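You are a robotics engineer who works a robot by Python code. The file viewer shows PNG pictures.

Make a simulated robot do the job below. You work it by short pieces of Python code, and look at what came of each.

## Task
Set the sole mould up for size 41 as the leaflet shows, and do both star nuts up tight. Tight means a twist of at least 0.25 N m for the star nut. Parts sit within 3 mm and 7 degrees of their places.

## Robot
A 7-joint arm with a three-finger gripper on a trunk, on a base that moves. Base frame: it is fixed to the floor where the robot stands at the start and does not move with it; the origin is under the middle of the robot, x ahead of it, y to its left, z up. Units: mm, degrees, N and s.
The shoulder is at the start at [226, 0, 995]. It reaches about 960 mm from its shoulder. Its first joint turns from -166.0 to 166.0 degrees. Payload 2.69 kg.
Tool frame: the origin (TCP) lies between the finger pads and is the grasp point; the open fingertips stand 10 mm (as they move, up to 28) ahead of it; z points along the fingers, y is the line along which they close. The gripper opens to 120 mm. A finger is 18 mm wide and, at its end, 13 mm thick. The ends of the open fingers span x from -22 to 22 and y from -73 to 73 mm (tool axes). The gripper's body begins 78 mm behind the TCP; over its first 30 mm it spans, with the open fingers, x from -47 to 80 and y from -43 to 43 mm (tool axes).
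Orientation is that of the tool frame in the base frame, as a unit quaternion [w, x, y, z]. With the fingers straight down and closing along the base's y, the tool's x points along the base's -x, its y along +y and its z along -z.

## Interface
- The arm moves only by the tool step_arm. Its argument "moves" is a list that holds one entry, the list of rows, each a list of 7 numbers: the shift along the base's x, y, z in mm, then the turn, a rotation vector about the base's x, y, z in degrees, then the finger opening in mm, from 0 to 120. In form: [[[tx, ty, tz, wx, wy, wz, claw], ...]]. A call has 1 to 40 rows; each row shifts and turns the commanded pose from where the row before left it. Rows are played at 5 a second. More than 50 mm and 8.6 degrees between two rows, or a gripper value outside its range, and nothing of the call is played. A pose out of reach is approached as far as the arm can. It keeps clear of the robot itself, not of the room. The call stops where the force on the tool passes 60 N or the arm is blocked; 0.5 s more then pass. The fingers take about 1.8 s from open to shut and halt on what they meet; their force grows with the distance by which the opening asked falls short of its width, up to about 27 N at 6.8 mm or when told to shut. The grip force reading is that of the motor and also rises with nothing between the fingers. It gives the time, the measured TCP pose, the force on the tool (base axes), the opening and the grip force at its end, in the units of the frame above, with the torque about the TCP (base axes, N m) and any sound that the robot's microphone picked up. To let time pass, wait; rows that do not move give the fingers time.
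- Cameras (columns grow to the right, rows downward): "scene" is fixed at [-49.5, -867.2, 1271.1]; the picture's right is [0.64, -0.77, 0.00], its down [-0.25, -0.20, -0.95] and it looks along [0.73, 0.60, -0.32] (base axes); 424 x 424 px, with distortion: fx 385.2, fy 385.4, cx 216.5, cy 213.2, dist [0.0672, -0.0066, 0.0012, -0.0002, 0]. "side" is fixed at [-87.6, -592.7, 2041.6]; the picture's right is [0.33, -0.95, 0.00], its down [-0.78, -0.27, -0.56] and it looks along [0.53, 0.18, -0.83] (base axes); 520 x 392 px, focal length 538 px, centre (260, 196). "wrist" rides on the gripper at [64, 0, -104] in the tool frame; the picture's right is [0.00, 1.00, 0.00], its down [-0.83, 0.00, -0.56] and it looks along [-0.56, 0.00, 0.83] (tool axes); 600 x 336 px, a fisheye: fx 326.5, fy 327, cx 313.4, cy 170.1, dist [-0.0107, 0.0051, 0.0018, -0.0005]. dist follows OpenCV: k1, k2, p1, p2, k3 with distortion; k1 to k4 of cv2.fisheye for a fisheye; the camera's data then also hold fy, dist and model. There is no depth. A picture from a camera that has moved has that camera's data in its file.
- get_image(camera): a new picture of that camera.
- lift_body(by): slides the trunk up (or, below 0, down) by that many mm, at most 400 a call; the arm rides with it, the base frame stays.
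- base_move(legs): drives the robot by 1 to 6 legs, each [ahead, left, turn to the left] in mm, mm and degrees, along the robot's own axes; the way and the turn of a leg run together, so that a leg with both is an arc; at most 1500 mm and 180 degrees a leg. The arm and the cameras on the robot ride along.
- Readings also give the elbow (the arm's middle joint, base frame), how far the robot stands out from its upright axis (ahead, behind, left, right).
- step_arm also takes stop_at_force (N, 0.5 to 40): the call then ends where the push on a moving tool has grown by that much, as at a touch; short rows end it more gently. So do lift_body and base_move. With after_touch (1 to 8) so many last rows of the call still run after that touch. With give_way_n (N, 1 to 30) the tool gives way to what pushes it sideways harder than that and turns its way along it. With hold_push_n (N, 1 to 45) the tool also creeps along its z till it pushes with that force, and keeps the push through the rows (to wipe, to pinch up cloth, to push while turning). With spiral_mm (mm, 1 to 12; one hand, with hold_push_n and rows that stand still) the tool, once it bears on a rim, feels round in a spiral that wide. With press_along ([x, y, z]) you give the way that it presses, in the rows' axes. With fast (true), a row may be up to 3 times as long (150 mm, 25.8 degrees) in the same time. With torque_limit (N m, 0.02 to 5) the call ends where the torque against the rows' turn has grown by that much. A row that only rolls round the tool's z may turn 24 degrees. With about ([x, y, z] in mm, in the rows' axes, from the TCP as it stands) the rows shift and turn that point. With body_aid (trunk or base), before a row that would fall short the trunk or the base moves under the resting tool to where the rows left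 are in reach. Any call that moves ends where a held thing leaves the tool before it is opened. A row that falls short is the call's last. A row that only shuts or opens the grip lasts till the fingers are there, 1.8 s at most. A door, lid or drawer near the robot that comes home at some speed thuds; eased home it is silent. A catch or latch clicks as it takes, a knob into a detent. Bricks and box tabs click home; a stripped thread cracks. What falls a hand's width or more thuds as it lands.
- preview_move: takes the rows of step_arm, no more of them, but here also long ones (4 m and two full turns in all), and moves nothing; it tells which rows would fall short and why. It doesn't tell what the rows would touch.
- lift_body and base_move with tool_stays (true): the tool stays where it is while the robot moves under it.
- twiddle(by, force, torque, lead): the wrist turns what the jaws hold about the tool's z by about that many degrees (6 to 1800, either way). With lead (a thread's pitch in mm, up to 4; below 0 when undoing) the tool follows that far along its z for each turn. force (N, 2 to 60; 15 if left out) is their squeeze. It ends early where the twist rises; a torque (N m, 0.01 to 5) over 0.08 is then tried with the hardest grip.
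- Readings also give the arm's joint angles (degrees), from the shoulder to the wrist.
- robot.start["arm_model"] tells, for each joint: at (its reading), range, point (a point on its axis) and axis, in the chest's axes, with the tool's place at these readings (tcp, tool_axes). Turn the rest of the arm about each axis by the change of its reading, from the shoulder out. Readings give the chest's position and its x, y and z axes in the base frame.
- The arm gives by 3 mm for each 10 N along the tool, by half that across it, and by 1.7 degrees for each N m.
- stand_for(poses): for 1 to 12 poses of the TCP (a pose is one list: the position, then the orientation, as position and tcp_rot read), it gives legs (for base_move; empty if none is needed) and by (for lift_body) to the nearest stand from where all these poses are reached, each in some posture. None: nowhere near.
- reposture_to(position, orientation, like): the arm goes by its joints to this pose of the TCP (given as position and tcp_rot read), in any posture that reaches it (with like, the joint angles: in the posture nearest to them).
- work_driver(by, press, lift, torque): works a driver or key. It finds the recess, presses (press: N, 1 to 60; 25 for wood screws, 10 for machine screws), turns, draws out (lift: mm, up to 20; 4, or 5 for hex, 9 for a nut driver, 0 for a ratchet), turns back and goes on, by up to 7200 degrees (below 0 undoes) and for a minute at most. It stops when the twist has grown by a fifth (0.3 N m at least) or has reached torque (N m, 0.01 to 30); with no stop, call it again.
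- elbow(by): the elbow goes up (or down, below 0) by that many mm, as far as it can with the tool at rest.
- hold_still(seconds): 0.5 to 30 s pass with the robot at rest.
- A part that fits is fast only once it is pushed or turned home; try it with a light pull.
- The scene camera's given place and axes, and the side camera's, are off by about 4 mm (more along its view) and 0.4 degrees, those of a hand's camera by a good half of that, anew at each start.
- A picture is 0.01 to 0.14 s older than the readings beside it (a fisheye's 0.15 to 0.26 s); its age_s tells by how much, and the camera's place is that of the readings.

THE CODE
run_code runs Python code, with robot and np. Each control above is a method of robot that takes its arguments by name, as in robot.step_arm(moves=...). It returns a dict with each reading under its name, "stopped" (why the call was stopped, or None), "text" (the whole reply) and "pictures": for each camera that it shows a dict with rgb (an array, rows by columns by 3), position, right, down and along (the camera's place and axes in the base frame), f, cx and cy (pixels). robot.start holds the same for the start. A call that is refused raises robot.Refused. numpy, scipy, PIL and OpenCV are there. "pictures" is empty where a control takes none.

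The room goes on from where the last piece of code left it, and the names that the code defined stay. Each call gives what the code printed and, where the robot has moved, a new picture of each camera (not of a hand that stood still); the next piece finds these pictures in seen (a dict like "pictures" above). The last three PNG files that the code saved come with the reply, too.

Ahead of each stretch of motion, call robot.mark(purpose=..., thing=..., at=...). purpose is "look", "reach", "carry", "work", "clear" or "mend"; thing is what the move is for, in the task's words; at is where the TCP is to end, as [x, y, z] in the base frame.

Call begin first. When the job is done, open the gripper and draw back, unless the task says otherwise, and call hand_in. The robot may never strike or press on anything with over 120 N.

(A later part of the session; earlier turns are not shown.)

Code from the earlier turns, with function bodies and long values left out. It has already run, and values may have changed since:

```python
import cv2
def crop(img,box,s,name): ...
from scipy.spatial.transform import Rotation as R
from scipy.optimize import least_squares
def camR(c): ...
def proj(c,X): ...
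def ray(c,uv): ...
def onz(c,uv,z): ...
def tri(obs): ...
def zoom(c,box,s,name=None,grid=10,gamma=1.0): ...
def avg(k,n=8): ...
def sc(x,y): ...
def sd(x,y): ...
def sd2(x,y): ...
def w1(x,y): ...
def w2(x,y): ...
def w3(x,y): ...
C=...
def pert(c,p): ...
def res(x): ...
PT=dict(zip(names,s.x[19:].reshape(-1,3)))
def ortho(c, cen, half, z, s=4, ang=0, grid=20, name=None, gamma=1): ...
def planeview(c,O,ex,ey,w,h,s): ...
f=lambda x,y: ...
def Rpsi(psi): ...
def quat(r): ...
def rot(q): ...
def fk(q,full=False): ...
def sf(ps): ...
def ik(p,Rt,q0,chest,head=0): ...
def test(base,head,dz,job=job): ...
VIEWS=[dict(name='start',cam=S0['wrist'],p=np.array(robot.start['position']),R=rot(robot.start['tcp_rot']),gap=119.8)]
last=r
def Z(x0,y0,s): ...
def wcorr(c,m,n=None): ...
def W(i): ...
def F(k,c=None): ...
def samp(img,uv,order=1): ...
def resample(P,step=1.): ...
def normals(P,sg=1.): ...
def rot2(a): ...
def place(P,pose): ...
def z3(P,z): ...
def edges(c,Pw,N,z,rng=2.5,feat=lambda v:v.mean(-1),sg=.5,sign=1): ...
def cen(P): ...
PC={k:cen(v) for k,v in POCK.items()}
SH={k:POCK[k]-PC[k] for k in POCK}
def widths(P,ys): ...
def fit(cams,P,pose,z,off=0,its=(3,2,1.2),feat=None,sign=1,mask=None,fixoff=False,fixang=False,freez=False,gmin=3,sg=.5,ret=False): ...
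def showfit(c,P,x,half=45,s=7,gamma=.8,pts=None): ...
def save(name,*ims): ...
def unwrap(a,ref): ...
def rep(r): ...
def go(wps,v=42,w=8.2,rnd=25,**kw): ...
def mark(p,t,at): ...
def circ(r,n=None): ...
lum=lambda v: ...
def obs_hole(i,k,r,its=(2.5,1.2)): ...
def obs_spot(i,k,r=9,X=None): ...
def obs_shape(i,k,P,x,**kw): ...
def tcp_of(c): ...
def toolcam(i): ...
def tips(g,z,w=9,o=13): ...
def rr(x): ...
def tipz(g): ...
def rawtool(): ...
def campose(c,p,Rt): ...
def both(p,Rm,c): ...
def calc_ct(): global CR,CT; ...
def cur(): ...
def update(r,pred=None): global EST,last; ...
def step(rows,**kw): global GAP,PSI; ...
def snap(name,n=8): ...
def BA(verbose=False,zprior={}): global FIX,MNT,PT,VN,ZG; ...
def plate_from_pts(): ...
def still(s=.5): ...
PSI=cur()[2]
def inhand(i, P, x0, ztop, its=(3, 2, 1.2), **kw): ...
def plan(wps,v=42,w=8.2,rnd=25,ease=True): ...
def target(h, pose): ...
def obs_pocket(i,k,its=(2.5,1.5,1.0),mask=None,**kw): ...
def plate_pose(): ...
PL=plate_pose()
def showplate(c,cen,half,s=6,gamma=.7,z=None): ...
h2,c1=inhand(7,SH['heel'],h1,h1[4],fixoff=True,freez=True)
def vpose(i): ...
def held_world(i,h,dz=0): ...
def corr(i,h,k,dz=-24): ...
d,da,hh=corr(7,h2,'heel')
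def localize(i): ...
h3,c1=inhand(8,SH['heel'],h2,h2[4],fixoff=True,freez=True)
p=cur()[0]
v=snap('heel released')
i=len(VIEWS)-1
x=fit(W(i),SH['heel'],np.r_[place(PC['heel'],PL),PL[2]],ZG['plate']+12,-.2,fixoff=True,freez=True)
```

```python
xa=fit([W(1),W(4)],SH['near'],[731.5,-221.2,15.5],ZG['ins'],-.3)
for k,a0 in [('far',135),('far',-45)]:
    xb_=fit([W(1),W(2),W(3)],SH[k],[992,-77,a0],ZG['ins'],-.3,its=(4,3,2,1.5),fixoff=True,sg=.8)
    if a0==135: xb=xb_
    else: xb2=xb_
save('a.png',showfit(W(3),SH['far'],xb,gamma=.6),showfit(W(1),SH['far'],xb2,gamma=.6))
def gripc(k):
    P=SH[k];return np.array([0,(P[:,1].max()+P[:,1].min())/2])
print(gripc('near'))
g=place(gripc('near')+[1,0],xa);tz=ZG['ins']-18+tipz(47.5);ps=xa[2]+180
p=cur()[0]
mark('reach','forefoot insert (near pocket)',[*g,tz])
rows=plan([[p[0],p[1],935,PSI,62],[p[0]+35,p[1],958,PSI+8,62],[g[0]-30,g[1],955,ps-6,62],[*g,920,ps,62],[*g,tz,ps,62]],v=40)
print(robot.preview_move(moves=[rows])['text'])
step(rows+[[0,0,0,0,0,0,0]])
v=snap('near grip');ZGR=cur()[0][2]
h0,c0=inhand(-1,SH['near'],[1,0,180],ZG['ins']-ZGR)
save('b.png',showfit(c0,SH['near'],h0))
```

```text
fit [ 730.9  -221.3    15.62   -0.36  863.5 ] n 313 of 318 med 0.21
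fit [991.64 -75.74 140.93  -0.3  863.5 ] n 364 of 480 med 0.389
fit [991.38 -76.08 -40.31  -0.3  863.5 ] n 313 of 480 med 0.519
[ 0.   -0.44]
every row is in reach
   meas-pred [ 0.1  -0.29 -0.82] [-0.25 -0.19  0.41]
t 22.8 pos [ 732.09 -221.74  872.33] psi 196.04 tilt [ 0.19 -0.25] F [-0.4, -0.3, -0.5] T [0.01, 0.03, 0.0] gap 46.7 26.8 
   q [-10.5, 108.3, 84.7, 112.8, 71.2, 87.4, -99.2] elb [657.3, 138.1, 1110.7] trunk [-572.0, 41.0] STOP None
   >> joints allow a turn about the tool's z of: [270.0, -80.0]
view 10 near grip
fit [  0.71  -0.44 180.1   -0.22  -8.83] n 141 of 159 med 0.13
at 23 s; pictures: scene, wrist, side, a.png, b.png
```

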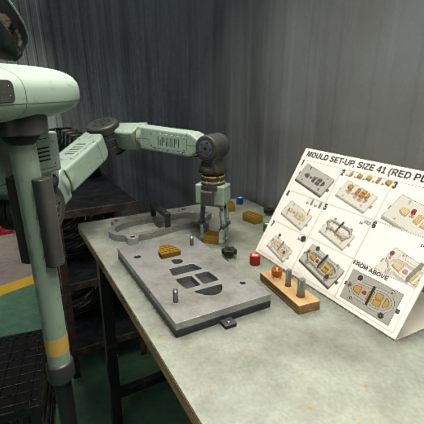

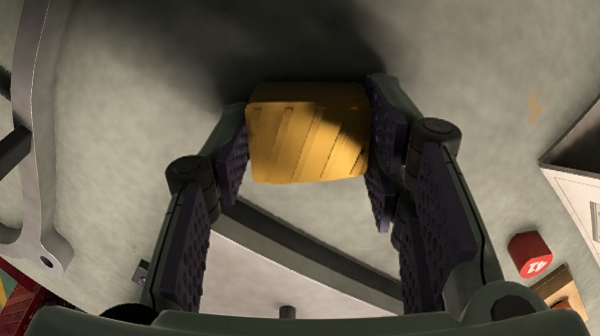

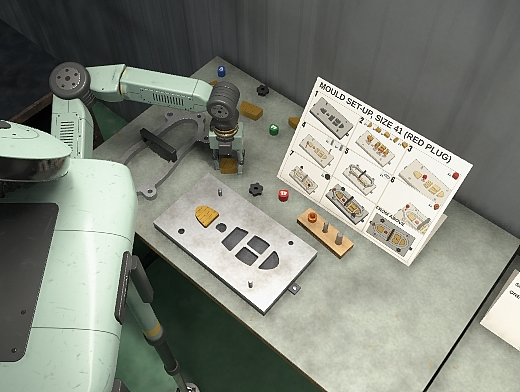

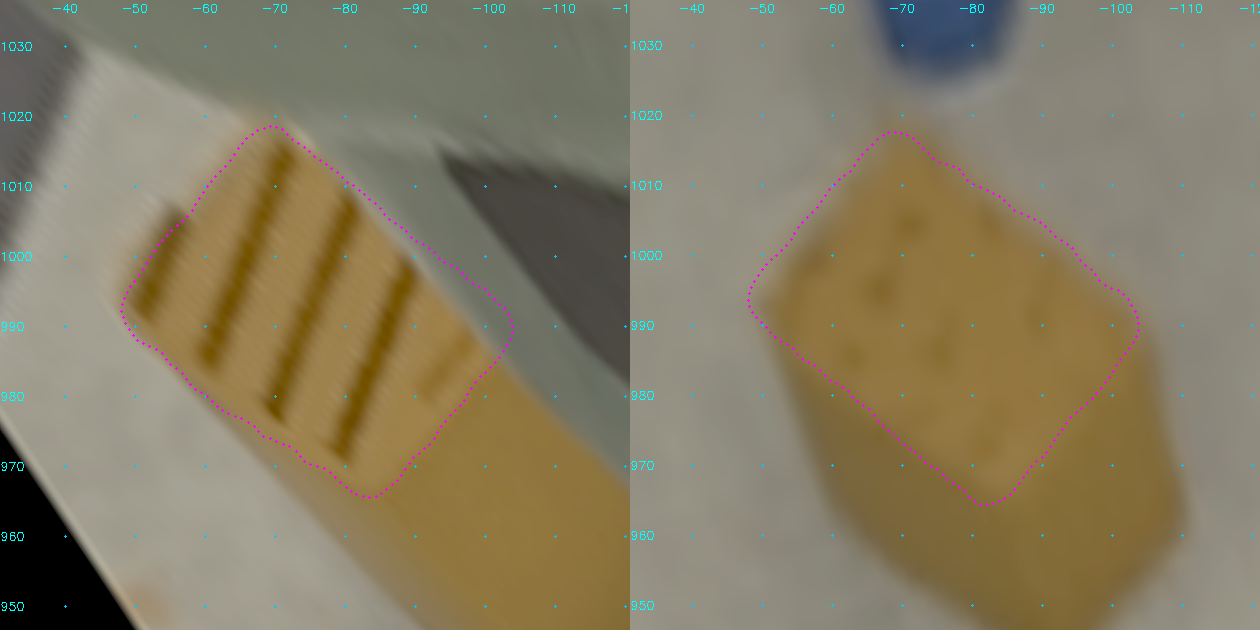

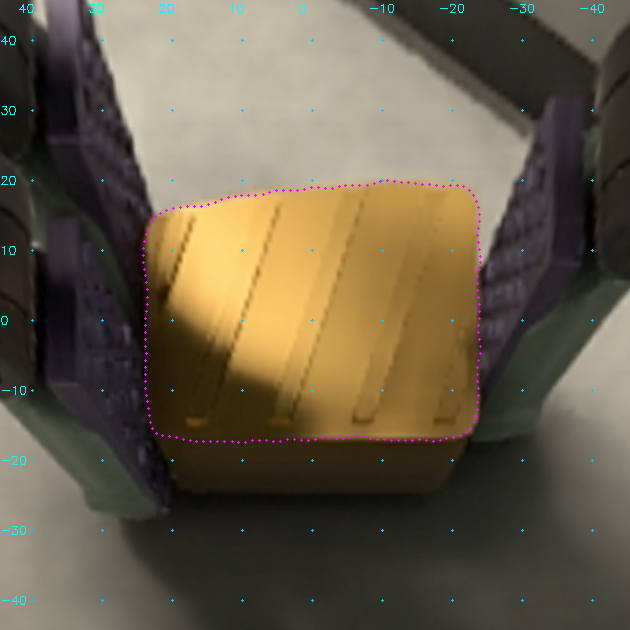

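```python
t,ps=target(h0,np.r_[place(PC['near'],PL),PL[2]]);ps=unwrap(ps,158);zg=ZGR;print(t,ps)
mark('carry','forefoot insert (near pocket)',[*t,zg+26])
p=cur()[0]
go([[p[0],p[1],zg+42,PSI,0],[p[0]-45,p[1]-35,zg+72,PSI-8,0],[t[0]+35,t[1]+18,zg+72,ps+4,0],[*t,zg+56,ps,0],[*t,zg+38,ps,0]],v=30)
still()
v=snap('near over pocket')
zoom(v['cam'],(0,0,600,336),2.5,'a.png',grid=20,gamma=.9)
```

```text
[ 476.74 -364.81] 158.32668954705437
   meas-pred [-2.49  0.69  1.35] [ 0.27 -0.05 -0.41]
t 26.1 pos [ 474.25 -364.12  911.68] psi 157.92 tilt [0.06 0.27] F [1.2, -0.3, -3.3] T [0.01, 0.02, 0.02] gap 46.7 26.0 
   q [23.7, 110.0, 75.7, 121.8, 65.5, 91.2, -106.6] elb [674.5, -65.7, 1124.1] trunk [-572.0, 41.0] STOP None
   >> joints allow a turn about the tool's z of: [280.0, -70.0]
t 26.6 pos [ 474.45 -364.2   911.19] psi 158.05 tilt [-0.02  0.22] F [0.4, 0.4, -3.4] T [0.0, -0.01, 0.03] gap 46.7 26.6 
   q [23.6, 110.0, 75.8, 121.8, 65.6, 91.1, -106.7] elb [674.5, -65.7, 1124.1] trunk [-572.0, 41.0] STOP None
   >> mean force: [0.19, 0.28, -3.33]
view 11 near over pocket
at 27 s; pictures: scene, wrist, side, a.png
```

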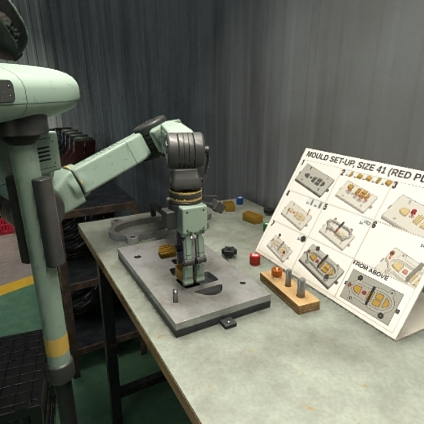

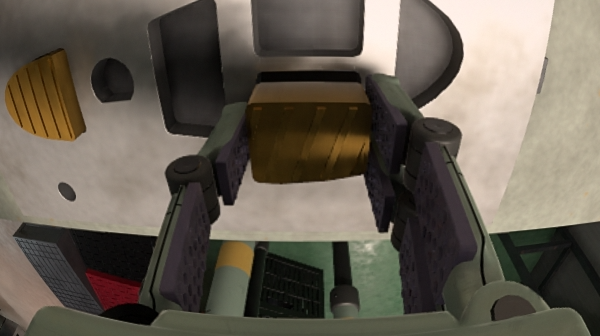

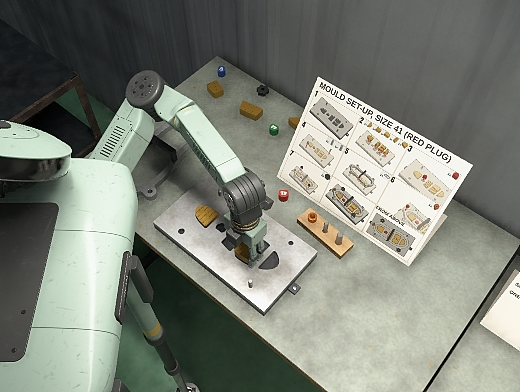

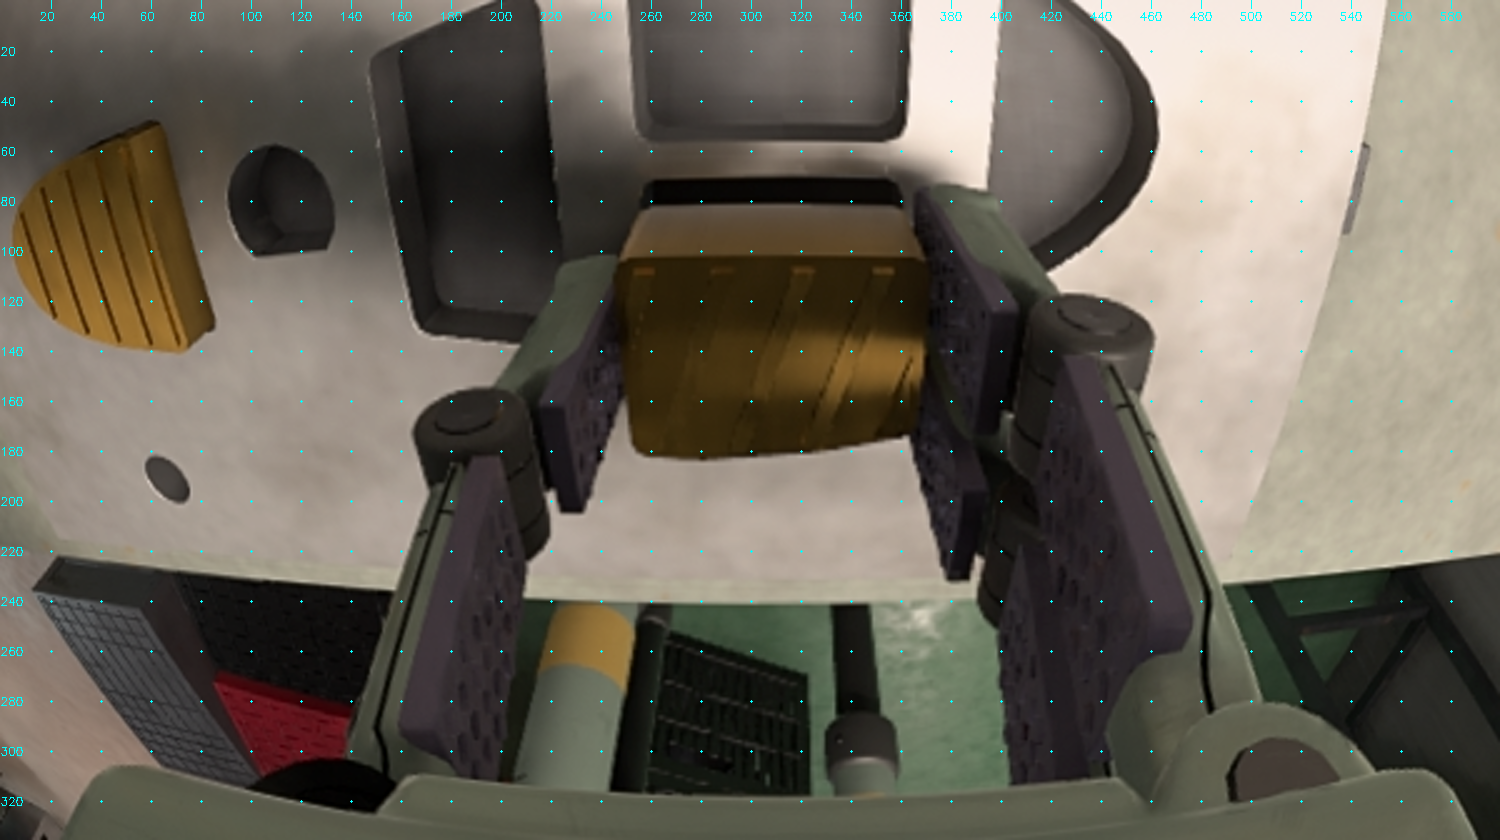

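```python
FILLED={'heel':x[:3].copy()}
def feats():
    L=[]
    for k in SH:
        if k in FILLED:
            P=place(SH[k]-.25*normals(SH[k]),FILLED[k]);L.append((k,P,normals(P),ZG['plate']+10.2,None,.5))
        else:
            P=place(SH[k]+.15*normals(SH[k])+PC[k],PL);L.append((k,P,normals(P),ZG['plate'],lum,1))
    for k,r in HOLES.items():
        P=circ(r)+PT[k][:2];L.append((k,P,normals(P),PT[k][2],lum,1))
    return L
HOLES={'holeBig':8.3,'holeSmall':6.3,'fr_e':6.5,'fr_a':6.5}
def gripmask(i,held=None):
    c=wcorr(campose(VIEWS[i]['raw'],np.zeros(3),R.identity()),MNT);g=VIEWS[i]['gap']/2;tz=tipz(2*g);m=np.zeros((336,600),np.uint8)
    def box(xs,ys,zs):
        X=np.array([[a,b,d] for a in xs for b in ys for d in zs],float);cv2.fillConvexPoly(m,cv2.convexHull(proj(c,X).astype(np.int32)),1)
    box([-10,10],[-g+.5,-g-14],[tz+.5,tz-40]);box([-23,23],[g-.5,g+14],[tz+.5,tz-40])
    box([-12,12],[-min(g,20),-g-20],[tz-35,-78]);box([-25,25],[min(g,20),g+20],[tz-35,-78]);m[303:]=1
    if held is not None:
        P,h,H=held;Q=place(P,h);X=np.vstack([z3(Q,h[4]),z3(Q,h[4]-H)])*[-1,1,-1];cv2.fillConvexPoly(m,cv2.convexHull(proj(c,X).astype(np.int32)),1)
    return cv2.dilate(m,np.ones((7,7),np.uint8))
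def loc_edges(i,held=None,its=(2.5,1.5,1.),show=None,L=None):
    if i<0:i+=len(VIEWS)
    m=gripmask(i,held);n=np.zeros(6);L=feats() if L is None else L
    for rng in its:
        c=wcorr(VIEWS[i]['cam'],MNT,n);X=[];U=[];NN=[];WW=[]
        for k,P,N,z,ft,w in L:
            t,g=edges(c,P,N,z,rng,ft);uv=proj(c,z3(P+N*t[:,None],z));ok=g>5
            if not ok.any(): continue
            ok[ok]=m[uv[ok,1].round().astype(int),uv[ok,0].round().astype(int)]==0
            T=proj(c,z3(P+N[:,::-1]*[-.1,.1],z))-proj(c,z3(P,z));T/=np.linalg.norm(T,axis=1,keepdims=True)
            X.append(z3(P,z)[ok]);U.append(uv[ok]);NN.append((T[:,::-1]*[-1,1])[ok]);WW.append((w*np.sqrt(np.minimum(g,25)/25))[ok])
        X,U,NN,WW=map(np.concatenate,(X,U,NN,WW))
        f_=lambda n:np.sum((proj(wcorr(VIEWS[i]['cam'],MNT,n),X)-U)*NN,1)
        def r_(n):
            e=f_(n)/.5;return np.r_[np.sign(e)*np.sqrt(np.log1p(e*e))*WW*.45,n/[.6,.6,.6,.1,.1,.12]]
        n=least_squares(r_,n).x
    VN[i]=n;print('loc',i,n,'pts',len(X),'med px',np.median(abs(f_(n))).round(2))
    if show:
        im=zoom(VIEWS[i]['cam'],(0,0,600,336),2.5,None,grid=0,gamma=.7)
        for u in proj(W(i),X): cv2.circle(im,tuple(((u+.5)*2.5).round().astype(int).tolist()),1,(255,0,255),-1)
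        if held is not None:
            c=wcorr(campose(VIEWS[i]['raw'],np.zeros(3),Rpsi(0)),MNT);P,h,H=held
            for zz in (0,H):
                for u in proj(c,z3(place(P,h),h[4]-zz))[::2]: cv2.circle(im,tuple(((u+.5)*2.5).round().astype(int).tolist()),1,(0,255,255),-1)
        save(show,im)
h1,c1=inhand(-1,SH['near'],h0,h0[4],fixoff=True)
loc_edges(-1,(SH['near'],h1,24),show='a.png')
d,da,hh=corr(-1,h1,'near')
```

```text
fit [  0.72  -0.5  180.49  -0.22  -8.83] n 150 of 159 med 0.193
code33:33: RuntimeWarning: invalid value encountered in sqrt
  X.append(z3(P,z)[ok]);U.append(uv[ok]);NN.append((T[:,::-1]*[-1,1])[ok]);WW.append((w*np.sqrt(np.minimum(g,25)/25))[ok])
loc 11 [ 0.41 -0.41 -0.58  0.01 -0.02 -0.02] pts 622 med px 0.3
bottom [ 474.44 -363.7   877.76] above plate 8.7 corr [ 1.79 -0.44] -0.09
at 27 s; pictures: a.png
```

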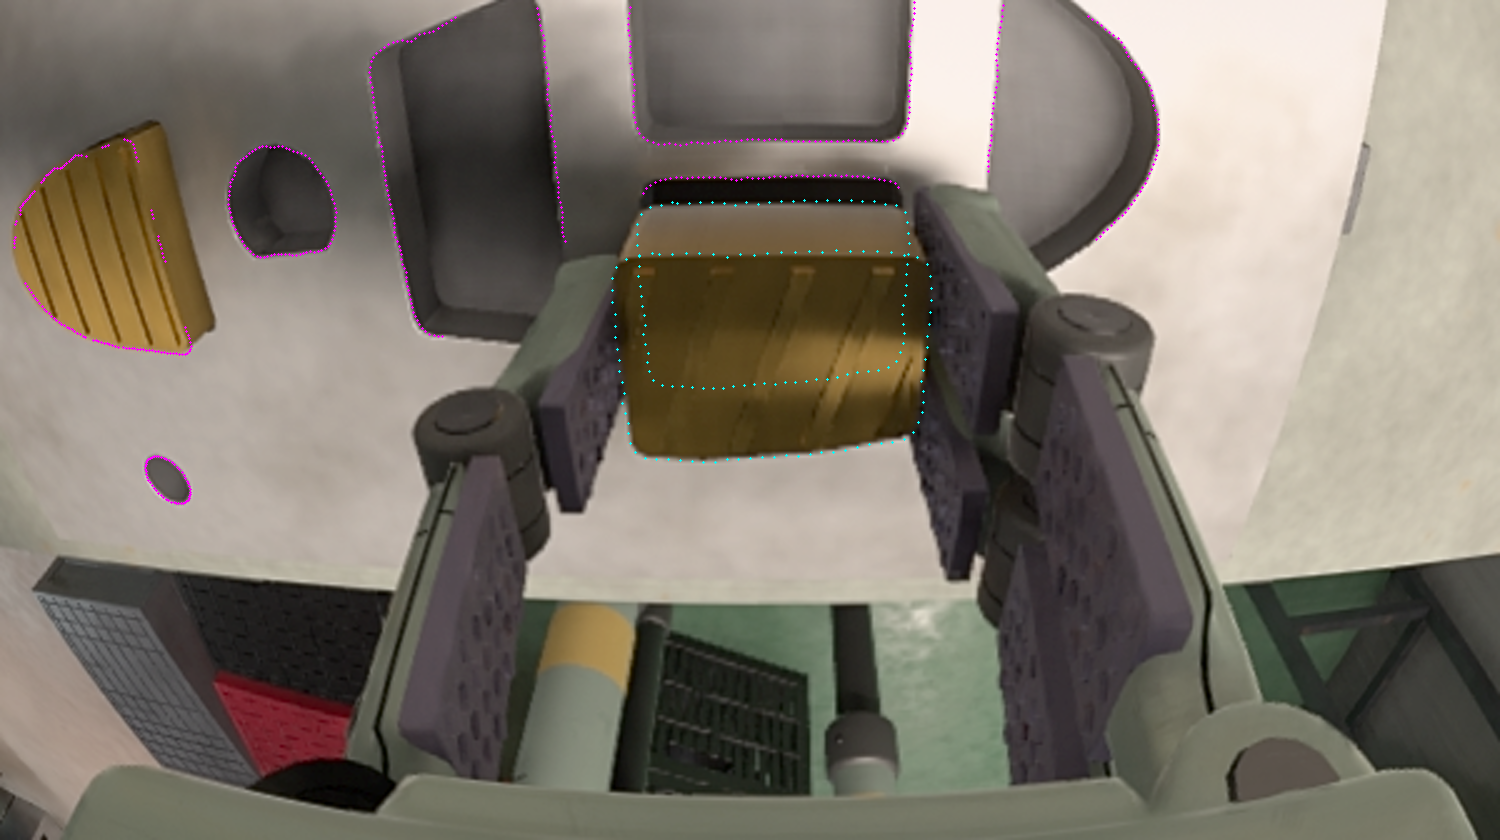

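```python
import warnings;warnings.filterwarnings('ignore')
def lower(name,d,da,hh,depth=4.5,f=5,pre=3):
    p=cur()[0];mark('carry',name,[p[0]+d[0],p[1]+d[1],p[2]-hh-depth]);n=int(np.ceil((pre+depth)/2.))
    step([[d[0],d[1],-(hh-pre),0,0,da,0]]+[[0,0,-(pre+depth)/n,0,0,0,0]]*n,stop_at_force=f);still();return snap(name+' in')
lower('forefoot insert (near pocket)',d,0,hh)
h2,c1=inhand(-1,SH['near'],h1,h1[4],fixoff=True)
loc_edges(-1,(SH['near'],h2,24),show='a.png');corr(-1,h2,'near')
```

```text
t 28.1 pos [ 477.19 -365.33  901.51] psi 158.07 tilt [-0.05  0.23] F [-0.4, 0.5, -3.9] T [0.0, 0.02, -0.04] gap 46.7 26.4 
   q [23.5, 109.4, 77.0, 122.3, 66.7, 90.3, -106.6] elb [674.6, -64.4, 1122.9] trunk [-572.0, 41.0] STOP stopped in row 5: the force on the tool changed by as much as was asked; the commanded pose now lies on the row's line, as far along as the tool got
   >> joints allow a turn about the tool's z of: [280.0, -70.0]
   >> stopped in row 5: the force on the tool changed by as much as was asked; the commanded pose now lies on the row's line, as far along as the tool got
t 28.6 pos [ 477.2  -365.33  901.51] psi 158.07 tilt [-0.04  0.24] F [-0.7, -0.5, -2.8] T [0.0, -0.01, 0.01] gap 46.7 26.5 
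   q [23.5, 109.4, 77.0, 122.3, 66.7, 90.3, -106.6] elb [674.6, -64.4, 1122.9] trunk [-572.0, 41.0] STOP None
   >> mean force: [-0.25, 0.22, -2.99]
view 12 forefoot insert (near pocket) in
fit [  0.73  -0.49 180.5   -0.22  -8.83] n 152 of 159 med 0.184
loc 12 [-0.06  0.54 -0.7   0.04 -0.01 -0.06] pts 548 med px 0.25
bottom [ 476.67 -363.76  867.99] above plate -1.0 corr [-0.44 -0.39] -0.08
at 29 s; pictures: scene, wrist, side, a.png
```

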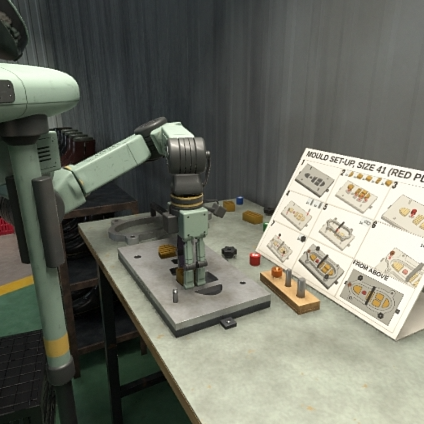

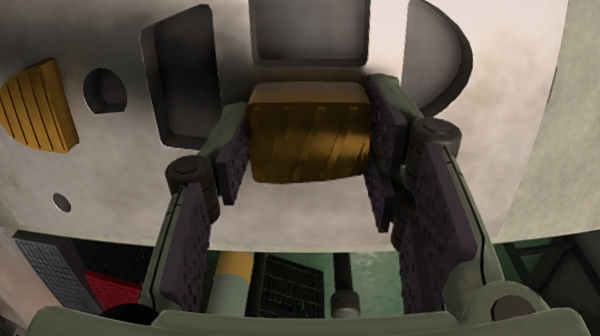

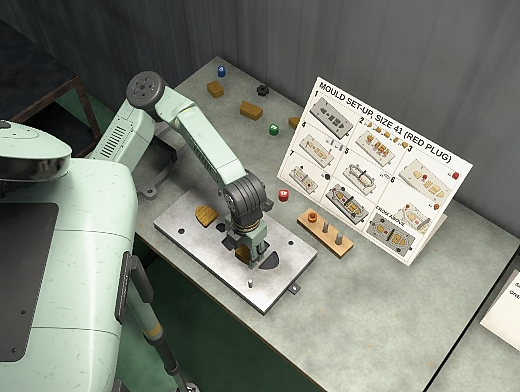

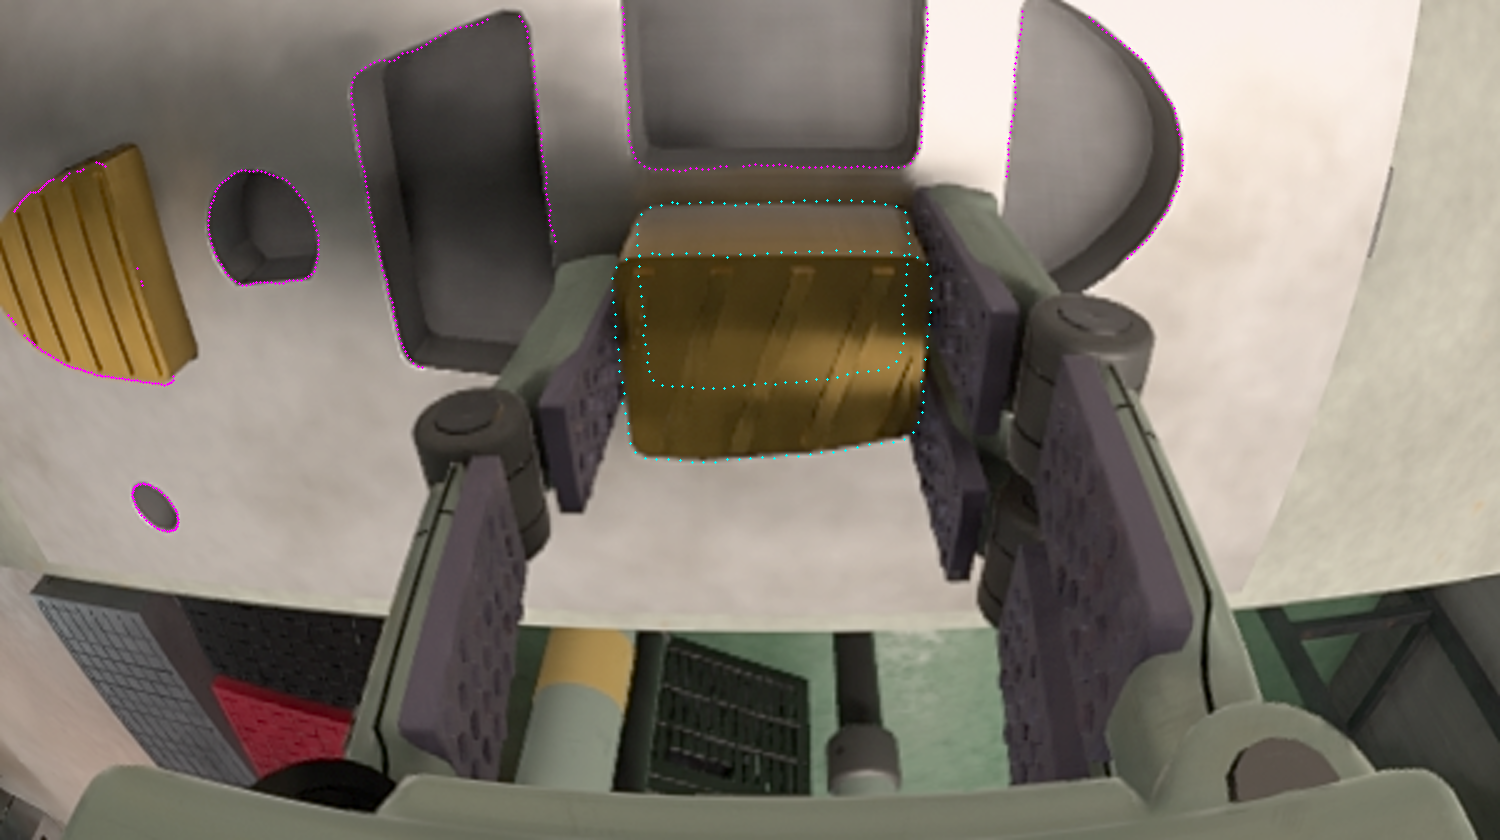

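```python
step([[-.45,-.42,0,0,0,0,0]]+[[0,0,-1.5,0,0,0,0]]*3,stop_at_force=6);still();snap('near in2')
h2,c1=inhand(-1,SH['near'],h1,h1[4],fixoff=True)
loc_edges(-1,(SH['near'],h2,24));corr(-1,h2,'near')
save('a.png',zoom(VIEWS[-1]['cam'],(190,40,440,210),6,None,grid=20,gamma=.55))
```

```text
t 30.1 pos [ 477.09 -366.82  897.98] psi 158.11 tilt [-0.02  0.17] F [-0.3, 0.4, -2.8] T [-0.01, 0.02, 0.04] gap 46.7 26.3 
   q [23.6, 109.3, 77.4, 122.4, 67.0, 90.0, -106.8] elb [676.8, -63.7, 1119.1] trunk [-572.0, 41.0] STOP stopped in row 4: the force on the tool changed by as much as was asked; the commanded pose now lies on the row's line, as far along as the tool got
   >> joints allow a turn about the tool's z of: [280.0, -70.0]
   >> stopped in row 4: the force on the tool changed by as much as was asked; the commanded pose now lies on the row's line, as far along as the tool got
t 30.7 pos [ 477.09 -366.87  897.98] psi 158.11 tilt [-0.08  0.18] F [-1.0, 0.0, -2.3] T [0.0, 0.02, 0.01] gap 46.7 26.2 
   q [23.6, 109.3, 77.4, 122.4, 66.9, 90.0, -106.8] elb [676.8, -63.7, 1119.1] trunk [-572.0, 41.0] STOP None
   >> mean force: [-0.64, 0.26, -3.17]
view 13 near in2
fit [  0.73  -0.49 180.52  -0.22  -8.83] n 151 of 159 med 0.186
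loc 13 [-0.59  1.35  0.06  0.09  0.02 -0.08] pts 553 med px 0.24
bottom [ 475.95 -364.38  865.28] above plate -3.7 corr [0.28 0.23] -0.12
at 31 s; pictures: scene, wrist, side, a.png
```

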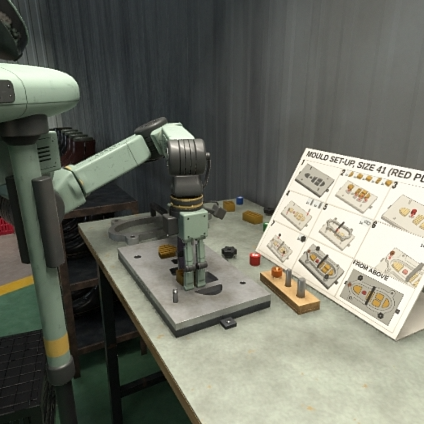

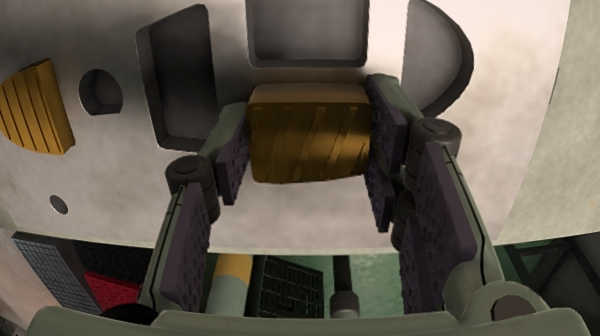

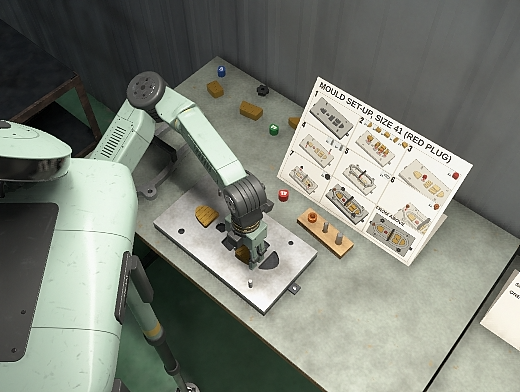

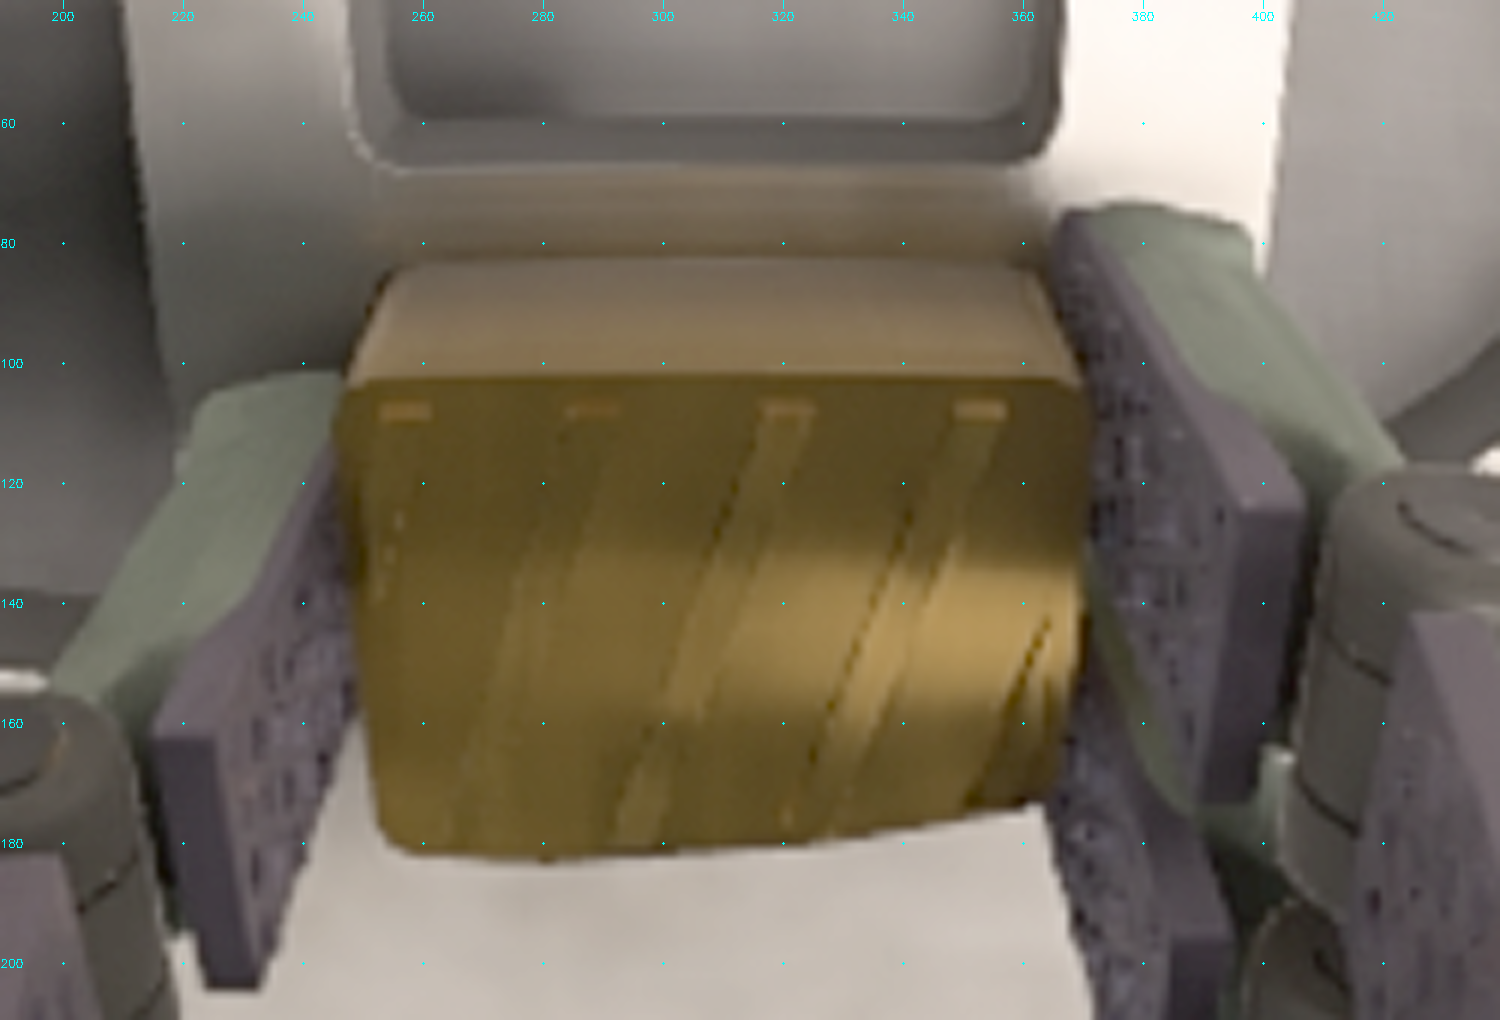

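```python
def release(name,k,gap,off=-.22):
    p=cur()[0];mark('clear',name,p)
    step([[0,0,0,0,0,0,gap]]*3);v=snap(name+' released')
    loc_edges(-1,L=[f for f in feats() if f[0]!=k])
    x=fit(W(-1),SH[k],np.r_[place(PC[k],PL),PL[2]],ZG['plate']+10.5,off,fixoff=True,freez=True);print(place(PC[k],PL),'proud',x[4]-ZG['plate'])
    save('a.png',zoom(v['cam'],(190,40,440,210),4,None,grid=20,gamma=.55)[:630],showfit(W(-1),SH[k],x,gamma=.55));FILLED[k]=x[:3].copy();return x
x=release('forefoot insert (near pocket)','near',54)
```

```text
meas-pred [-0. -0.  0.] [-0.  0.  0.]
t 31.6 pos [ 477.09 -366.87  897.98] psi 158.11 tilt [-0.08  0.18] F [-0.4, -0.7, 0.6] T [-0.03, 0.01, 0.02] gap 53.4 0.1 
   q [23.6, 109.3, 77.4, 122.4, 67.0, 90.0, -106.8] elb [676.8, -63.7, 1119.1] trunk [-572.0, 41.0] STOP None
   >> mean force: [-0.04, 0.01, -0.78]
   >> joints allow a turn about the tool's z of: [280.0, -70.0]
view 14 forefoot insert (near pocket) released
loc 14 [-0.57  1.3   0.13  0.09  0.02 -0.08] pts 534 med px 0.26
fit [ 475.67 -363.57  -20.88   -0.22  878.68] n 155 of 159 med 0.122
[ 476.24 -364.14] proud 9.672552245603697
at 32 s; pictures: scene, wrist, side, a.png
```

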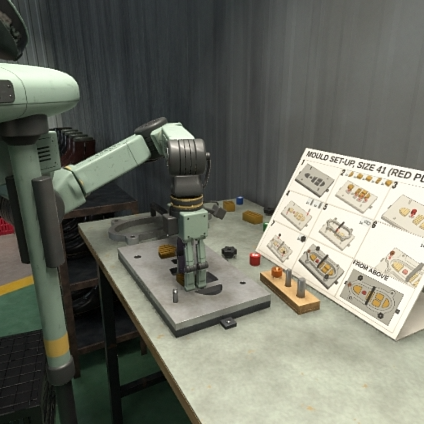

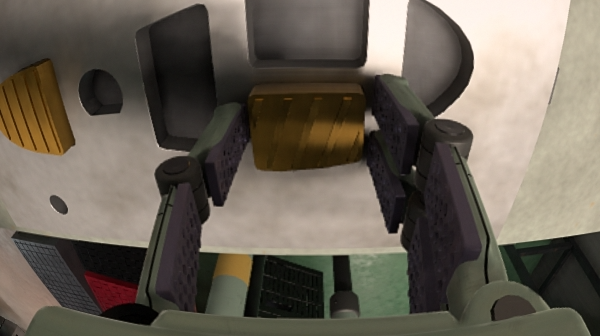

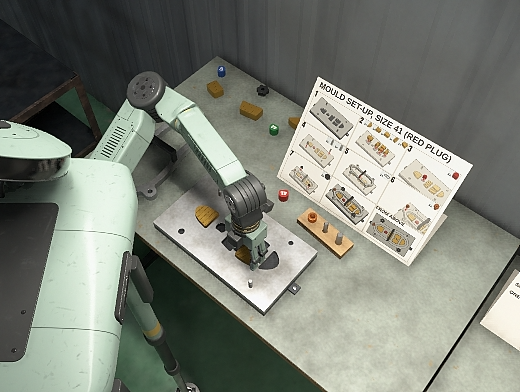

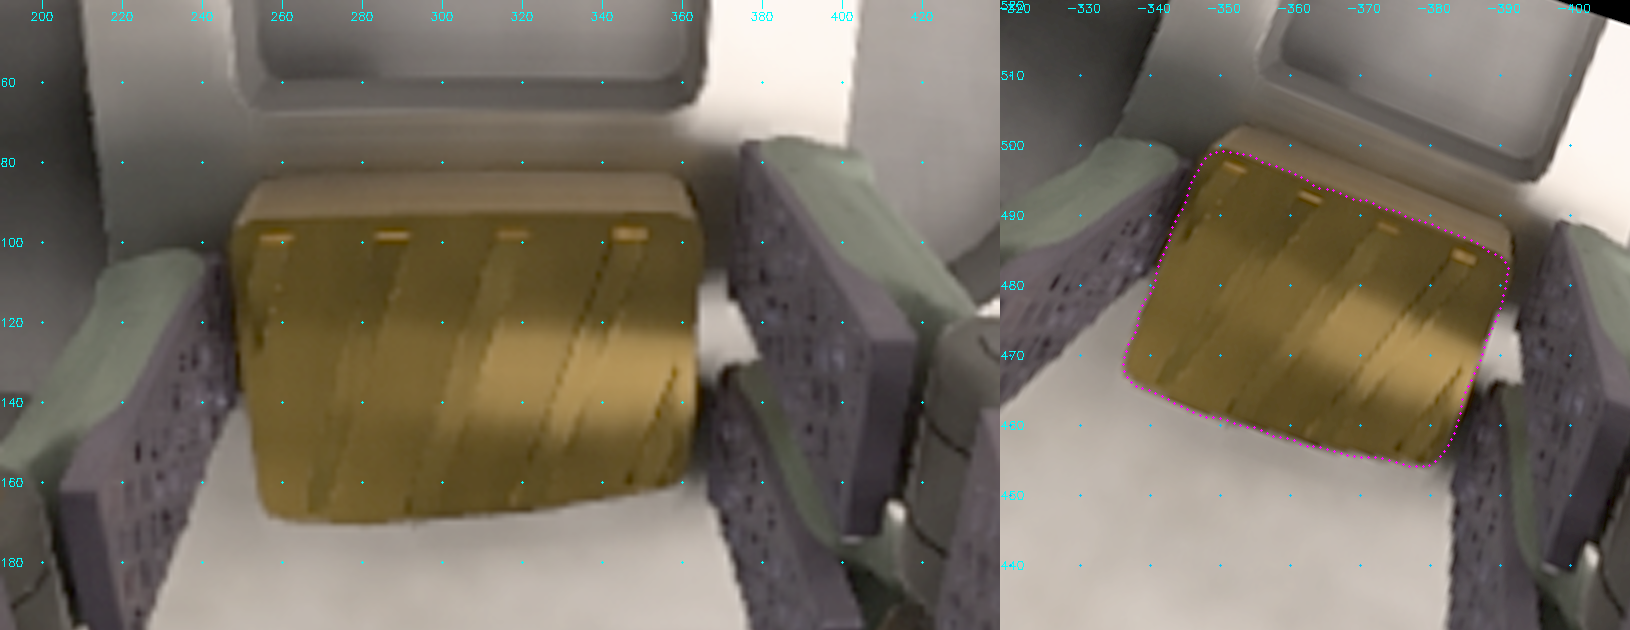

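```python
p=cur()[0];g=np.array([991.,-75.5]);ps=138
mark('reach','forefoot insert (far pocket)',[*g,873])
go([[p[0],p[1],935,PSI,54],[p[0]+40,p[1]+22,958,PSI,58],[g[0]-40,g[1]-22,952,ps,68],[*g,918,ps,68]],v=48)
still();v=snap('far hover')
xs=[fit(W(-1),SH['far'],[*g,a0],ZG['ins'],-.25,its=(4,3,2,1.2)) for a0 in (138,-42)]
xs2=[fit(W(-1),SH['near'],[*g,a0],ZG['ins'],-.25,its=(4,3,2,1.2)) for a0 in (138,-42)]
save('a.png',*[showfit(W(-1),SH['far'],x_,38,9) for x_ in xs])
```

```text
meas-pred [0.52 1.28 0.13] [ 0.01 -0.22  0.04]
t 35.5 pos [991.29 -74.8  918.07] psi 138.02 tilt [0.11 0.  ] F [1.0, 0.3, 0.2] T [-0.02, 0.02, 0.0] gap 69.3 0.0 
   q [-2.9, 102.8, 84.9, 55.3, 82.3, 101.2, 7.9] elb [677.9, 95.2, 1077.5] trunk [-572.0, 41.0] STOP None
   >> joints allow a turn about the tool's z of: [160.0, -180.0]
t 36.0 pos [991.55 -74.43 918.07] psi 138.06 tilt [0.23 0.01] F [-0.3, 0.6, -0.2] T [-0.01, 0.0, 0.01] gap 69.3 0.0 
   q [-2.9, 102.8, 84.9, 55.3, 82.3, 101.2, 7.8] elb [677.9, 95.2, 1077.5] trunk [-572.0, 41.0] STOP None
   >> mean force: [0.36, 0.01, -0.06]
view 15 far hover
fit [991.51 -76.61 140.95  -0.36 863.5 ] n 160 of 160 med 0.183
fit [990.63 -76.58 -38.63  -0.43 863.5 ] n 134 of 160 med 0.246
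fit [990.59 -76.74 141.34  -0.37 863.5 ] n 131 of 159 med 0.121
fit [991.49 -76.46 -39.63  -0.3  863.5 ] n 157 of 159 med 0.197
at 36 s; pictures: scene, wrist, side, a.png
```

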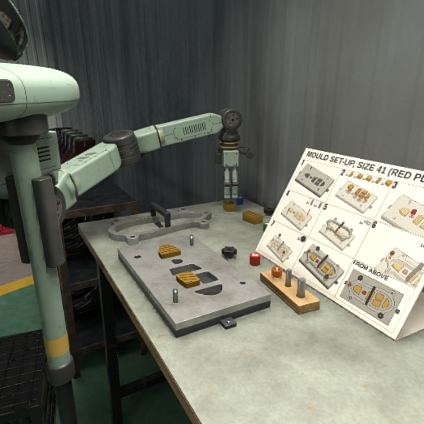

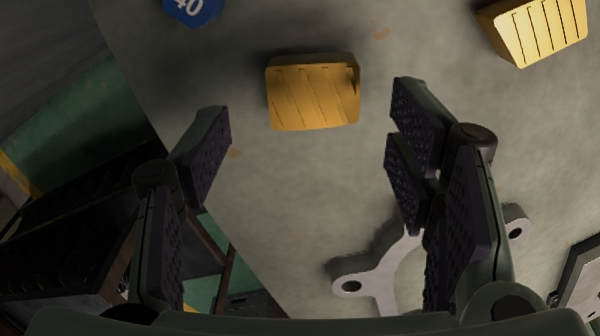

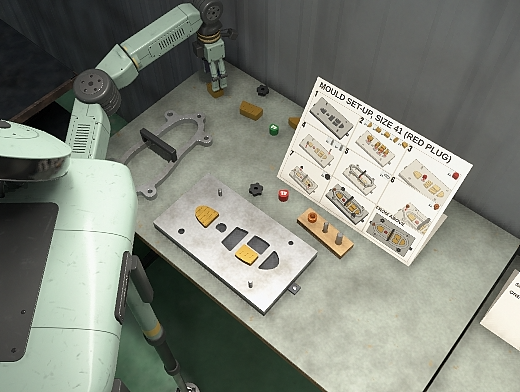

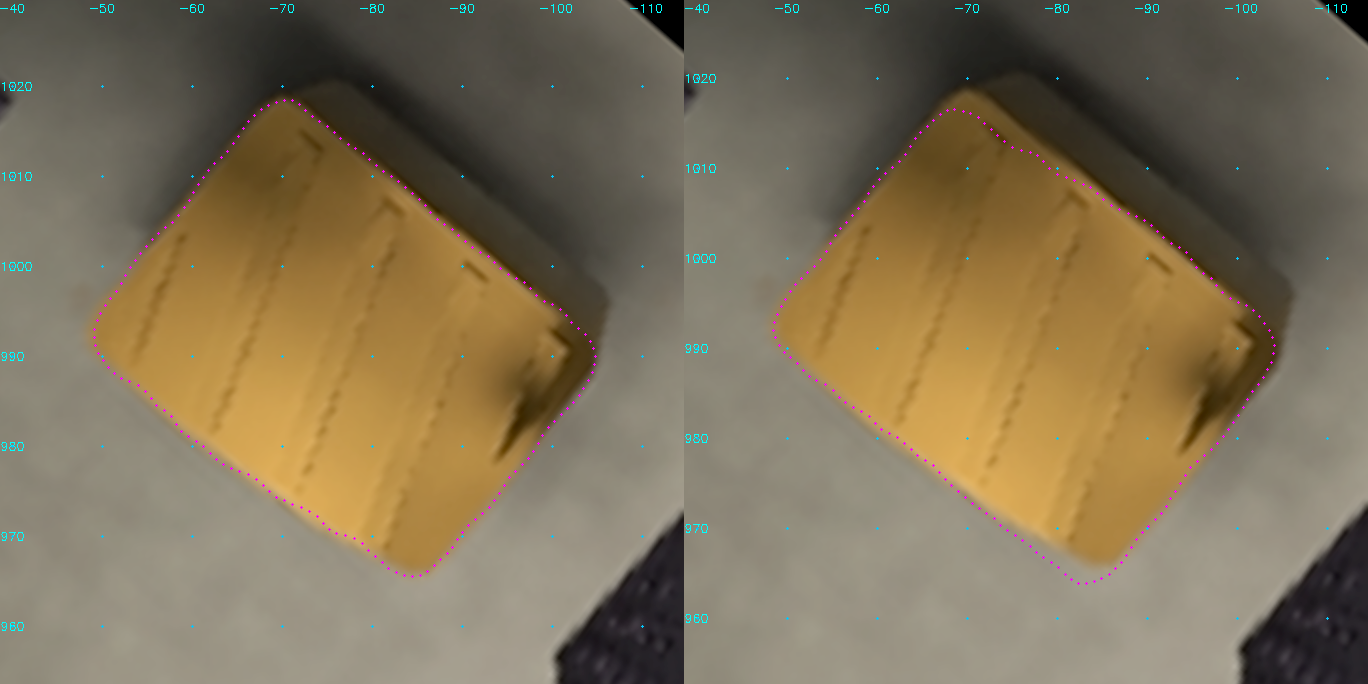

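```python
xb=xs[0]
g=place(gripc('far')+[-1,0],xb);tz=ZG['ins']-17+tipz(47.5);ps=xb[2]
mark('reach','forefoot insert (far pocket)',[*g,tz])
step(plan([[*g,tz,ps,62]],v=30)+[[0,0,0,0,0,0,0]])
v=snap('far grip');ZGR=cur()[0][2]
h0,c0=inhand(-1,SH['far'],[1,0,0],ZG['ins']-ZGR)
save('b.png',showfit(c0,SH['far'],h0))
assert 44<last['finger_gap']<49
t,ps=target(h0,np.r_[place(PC['far'],PL),PL[2]]);ps=unwrap(ps,-21);zg=ZGR;print(t,ps)
mark('carry','forefoot insert (far pocket)',[*t,zg+26])
p=cur()[0]
go([[p[0],p[1],zg+42,PSI-6,0],[p[0]-45,p[1]-28,zg+70,PSI-22,0],[t[0]+35,t[1]+20,zg+70,ps+12,0],[*t,zg+58,ps,0],[*t,zg+43,ps,0]],v=30)
still()
v=snap('far over pocket')
h1,c1=inhand(-1,SH['far'],h0,h0[4],fixoff=True)
loc_edges(-1,(SH['far'],h1,24),show='a.png')
d,da,hh=corr(-1,h1,'far')
```

```text
meas-pred [-0.03 -0.87  0.15] [-0.1  -0.08 -0.29]
t 38.5 pos [992.11 -77.92 874.23] psi 140.80 tilt [ 0.04 -0.05] F [0.1, -0.3, -0.2] T [0.0, -0.02, 0.01] gap 47.0 26.9 
   q [-3.9, 99.5, 86.6, 58.4, 83.6, 97.7, 3.6] elb [684.4, 100.1, 1057.9] trunk [-572.0, 41.0] STOP None
   >> joints allow a turn about the tool's z of: [160.0, -170.0]
view 16 far grip
fit [  2.47  -0.36  -0.2   -0.14 -10.73] n 148 of 160 med 0.216
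[ 513.79 -379.44] -21.371359022919606
   meas-pred [1.73 1.28 2.1 ] [-0.03  0.19  0.24]
t 43.6 pos [ 515.52 -378.16  919.33] psi -21.13 tilt [-0.19 -0.03] F [1.2, -0.3, -3.7] T [-0.02, 0.01, -0.02] gap 47.0 26.0 
   q [24.1, 102.9, 72.6, 116.2, 70.5, 99.2, 76.8] elb [686.1, -68.3, 1085.5] trunk [-572.0, 41.0] STOP None
   >> joints allow a turn about the tool's z of: [100.0, -250.0]
t 44.1 pos [ 515.73 -378.08  919.53] psi -21.10 tilt [-0.19 -0.03] F [0.3, 0.1, -2.6] T [-0.02, 0.01, -0.03] gap 47.0 26.2 
   q [24.0, 102.9, 72.6, 116.2, 70.4, 99.2, 76.8] elb [686.1, -68.3, 1085.5] trunk [-572.0, 41.0] STOP None
   >> mean force: [-0.16, 0.01, -3.55]
view 17 far over pocket
fit [  2.51  -0.41  -0.18  -0.14 -10.73] n 148 of 160 med 0.19
loc 17 [-0.61 -0.32  0.15 -0.01  0.   -0.05] pts 521 med px 0.23
bottom [ 517.19 -379.78  884.95] above plate 15.9 corr [-1.23 -0.89] -0.23
at 44 s; pictures: scene, wrist, side, b.png, a.png
```

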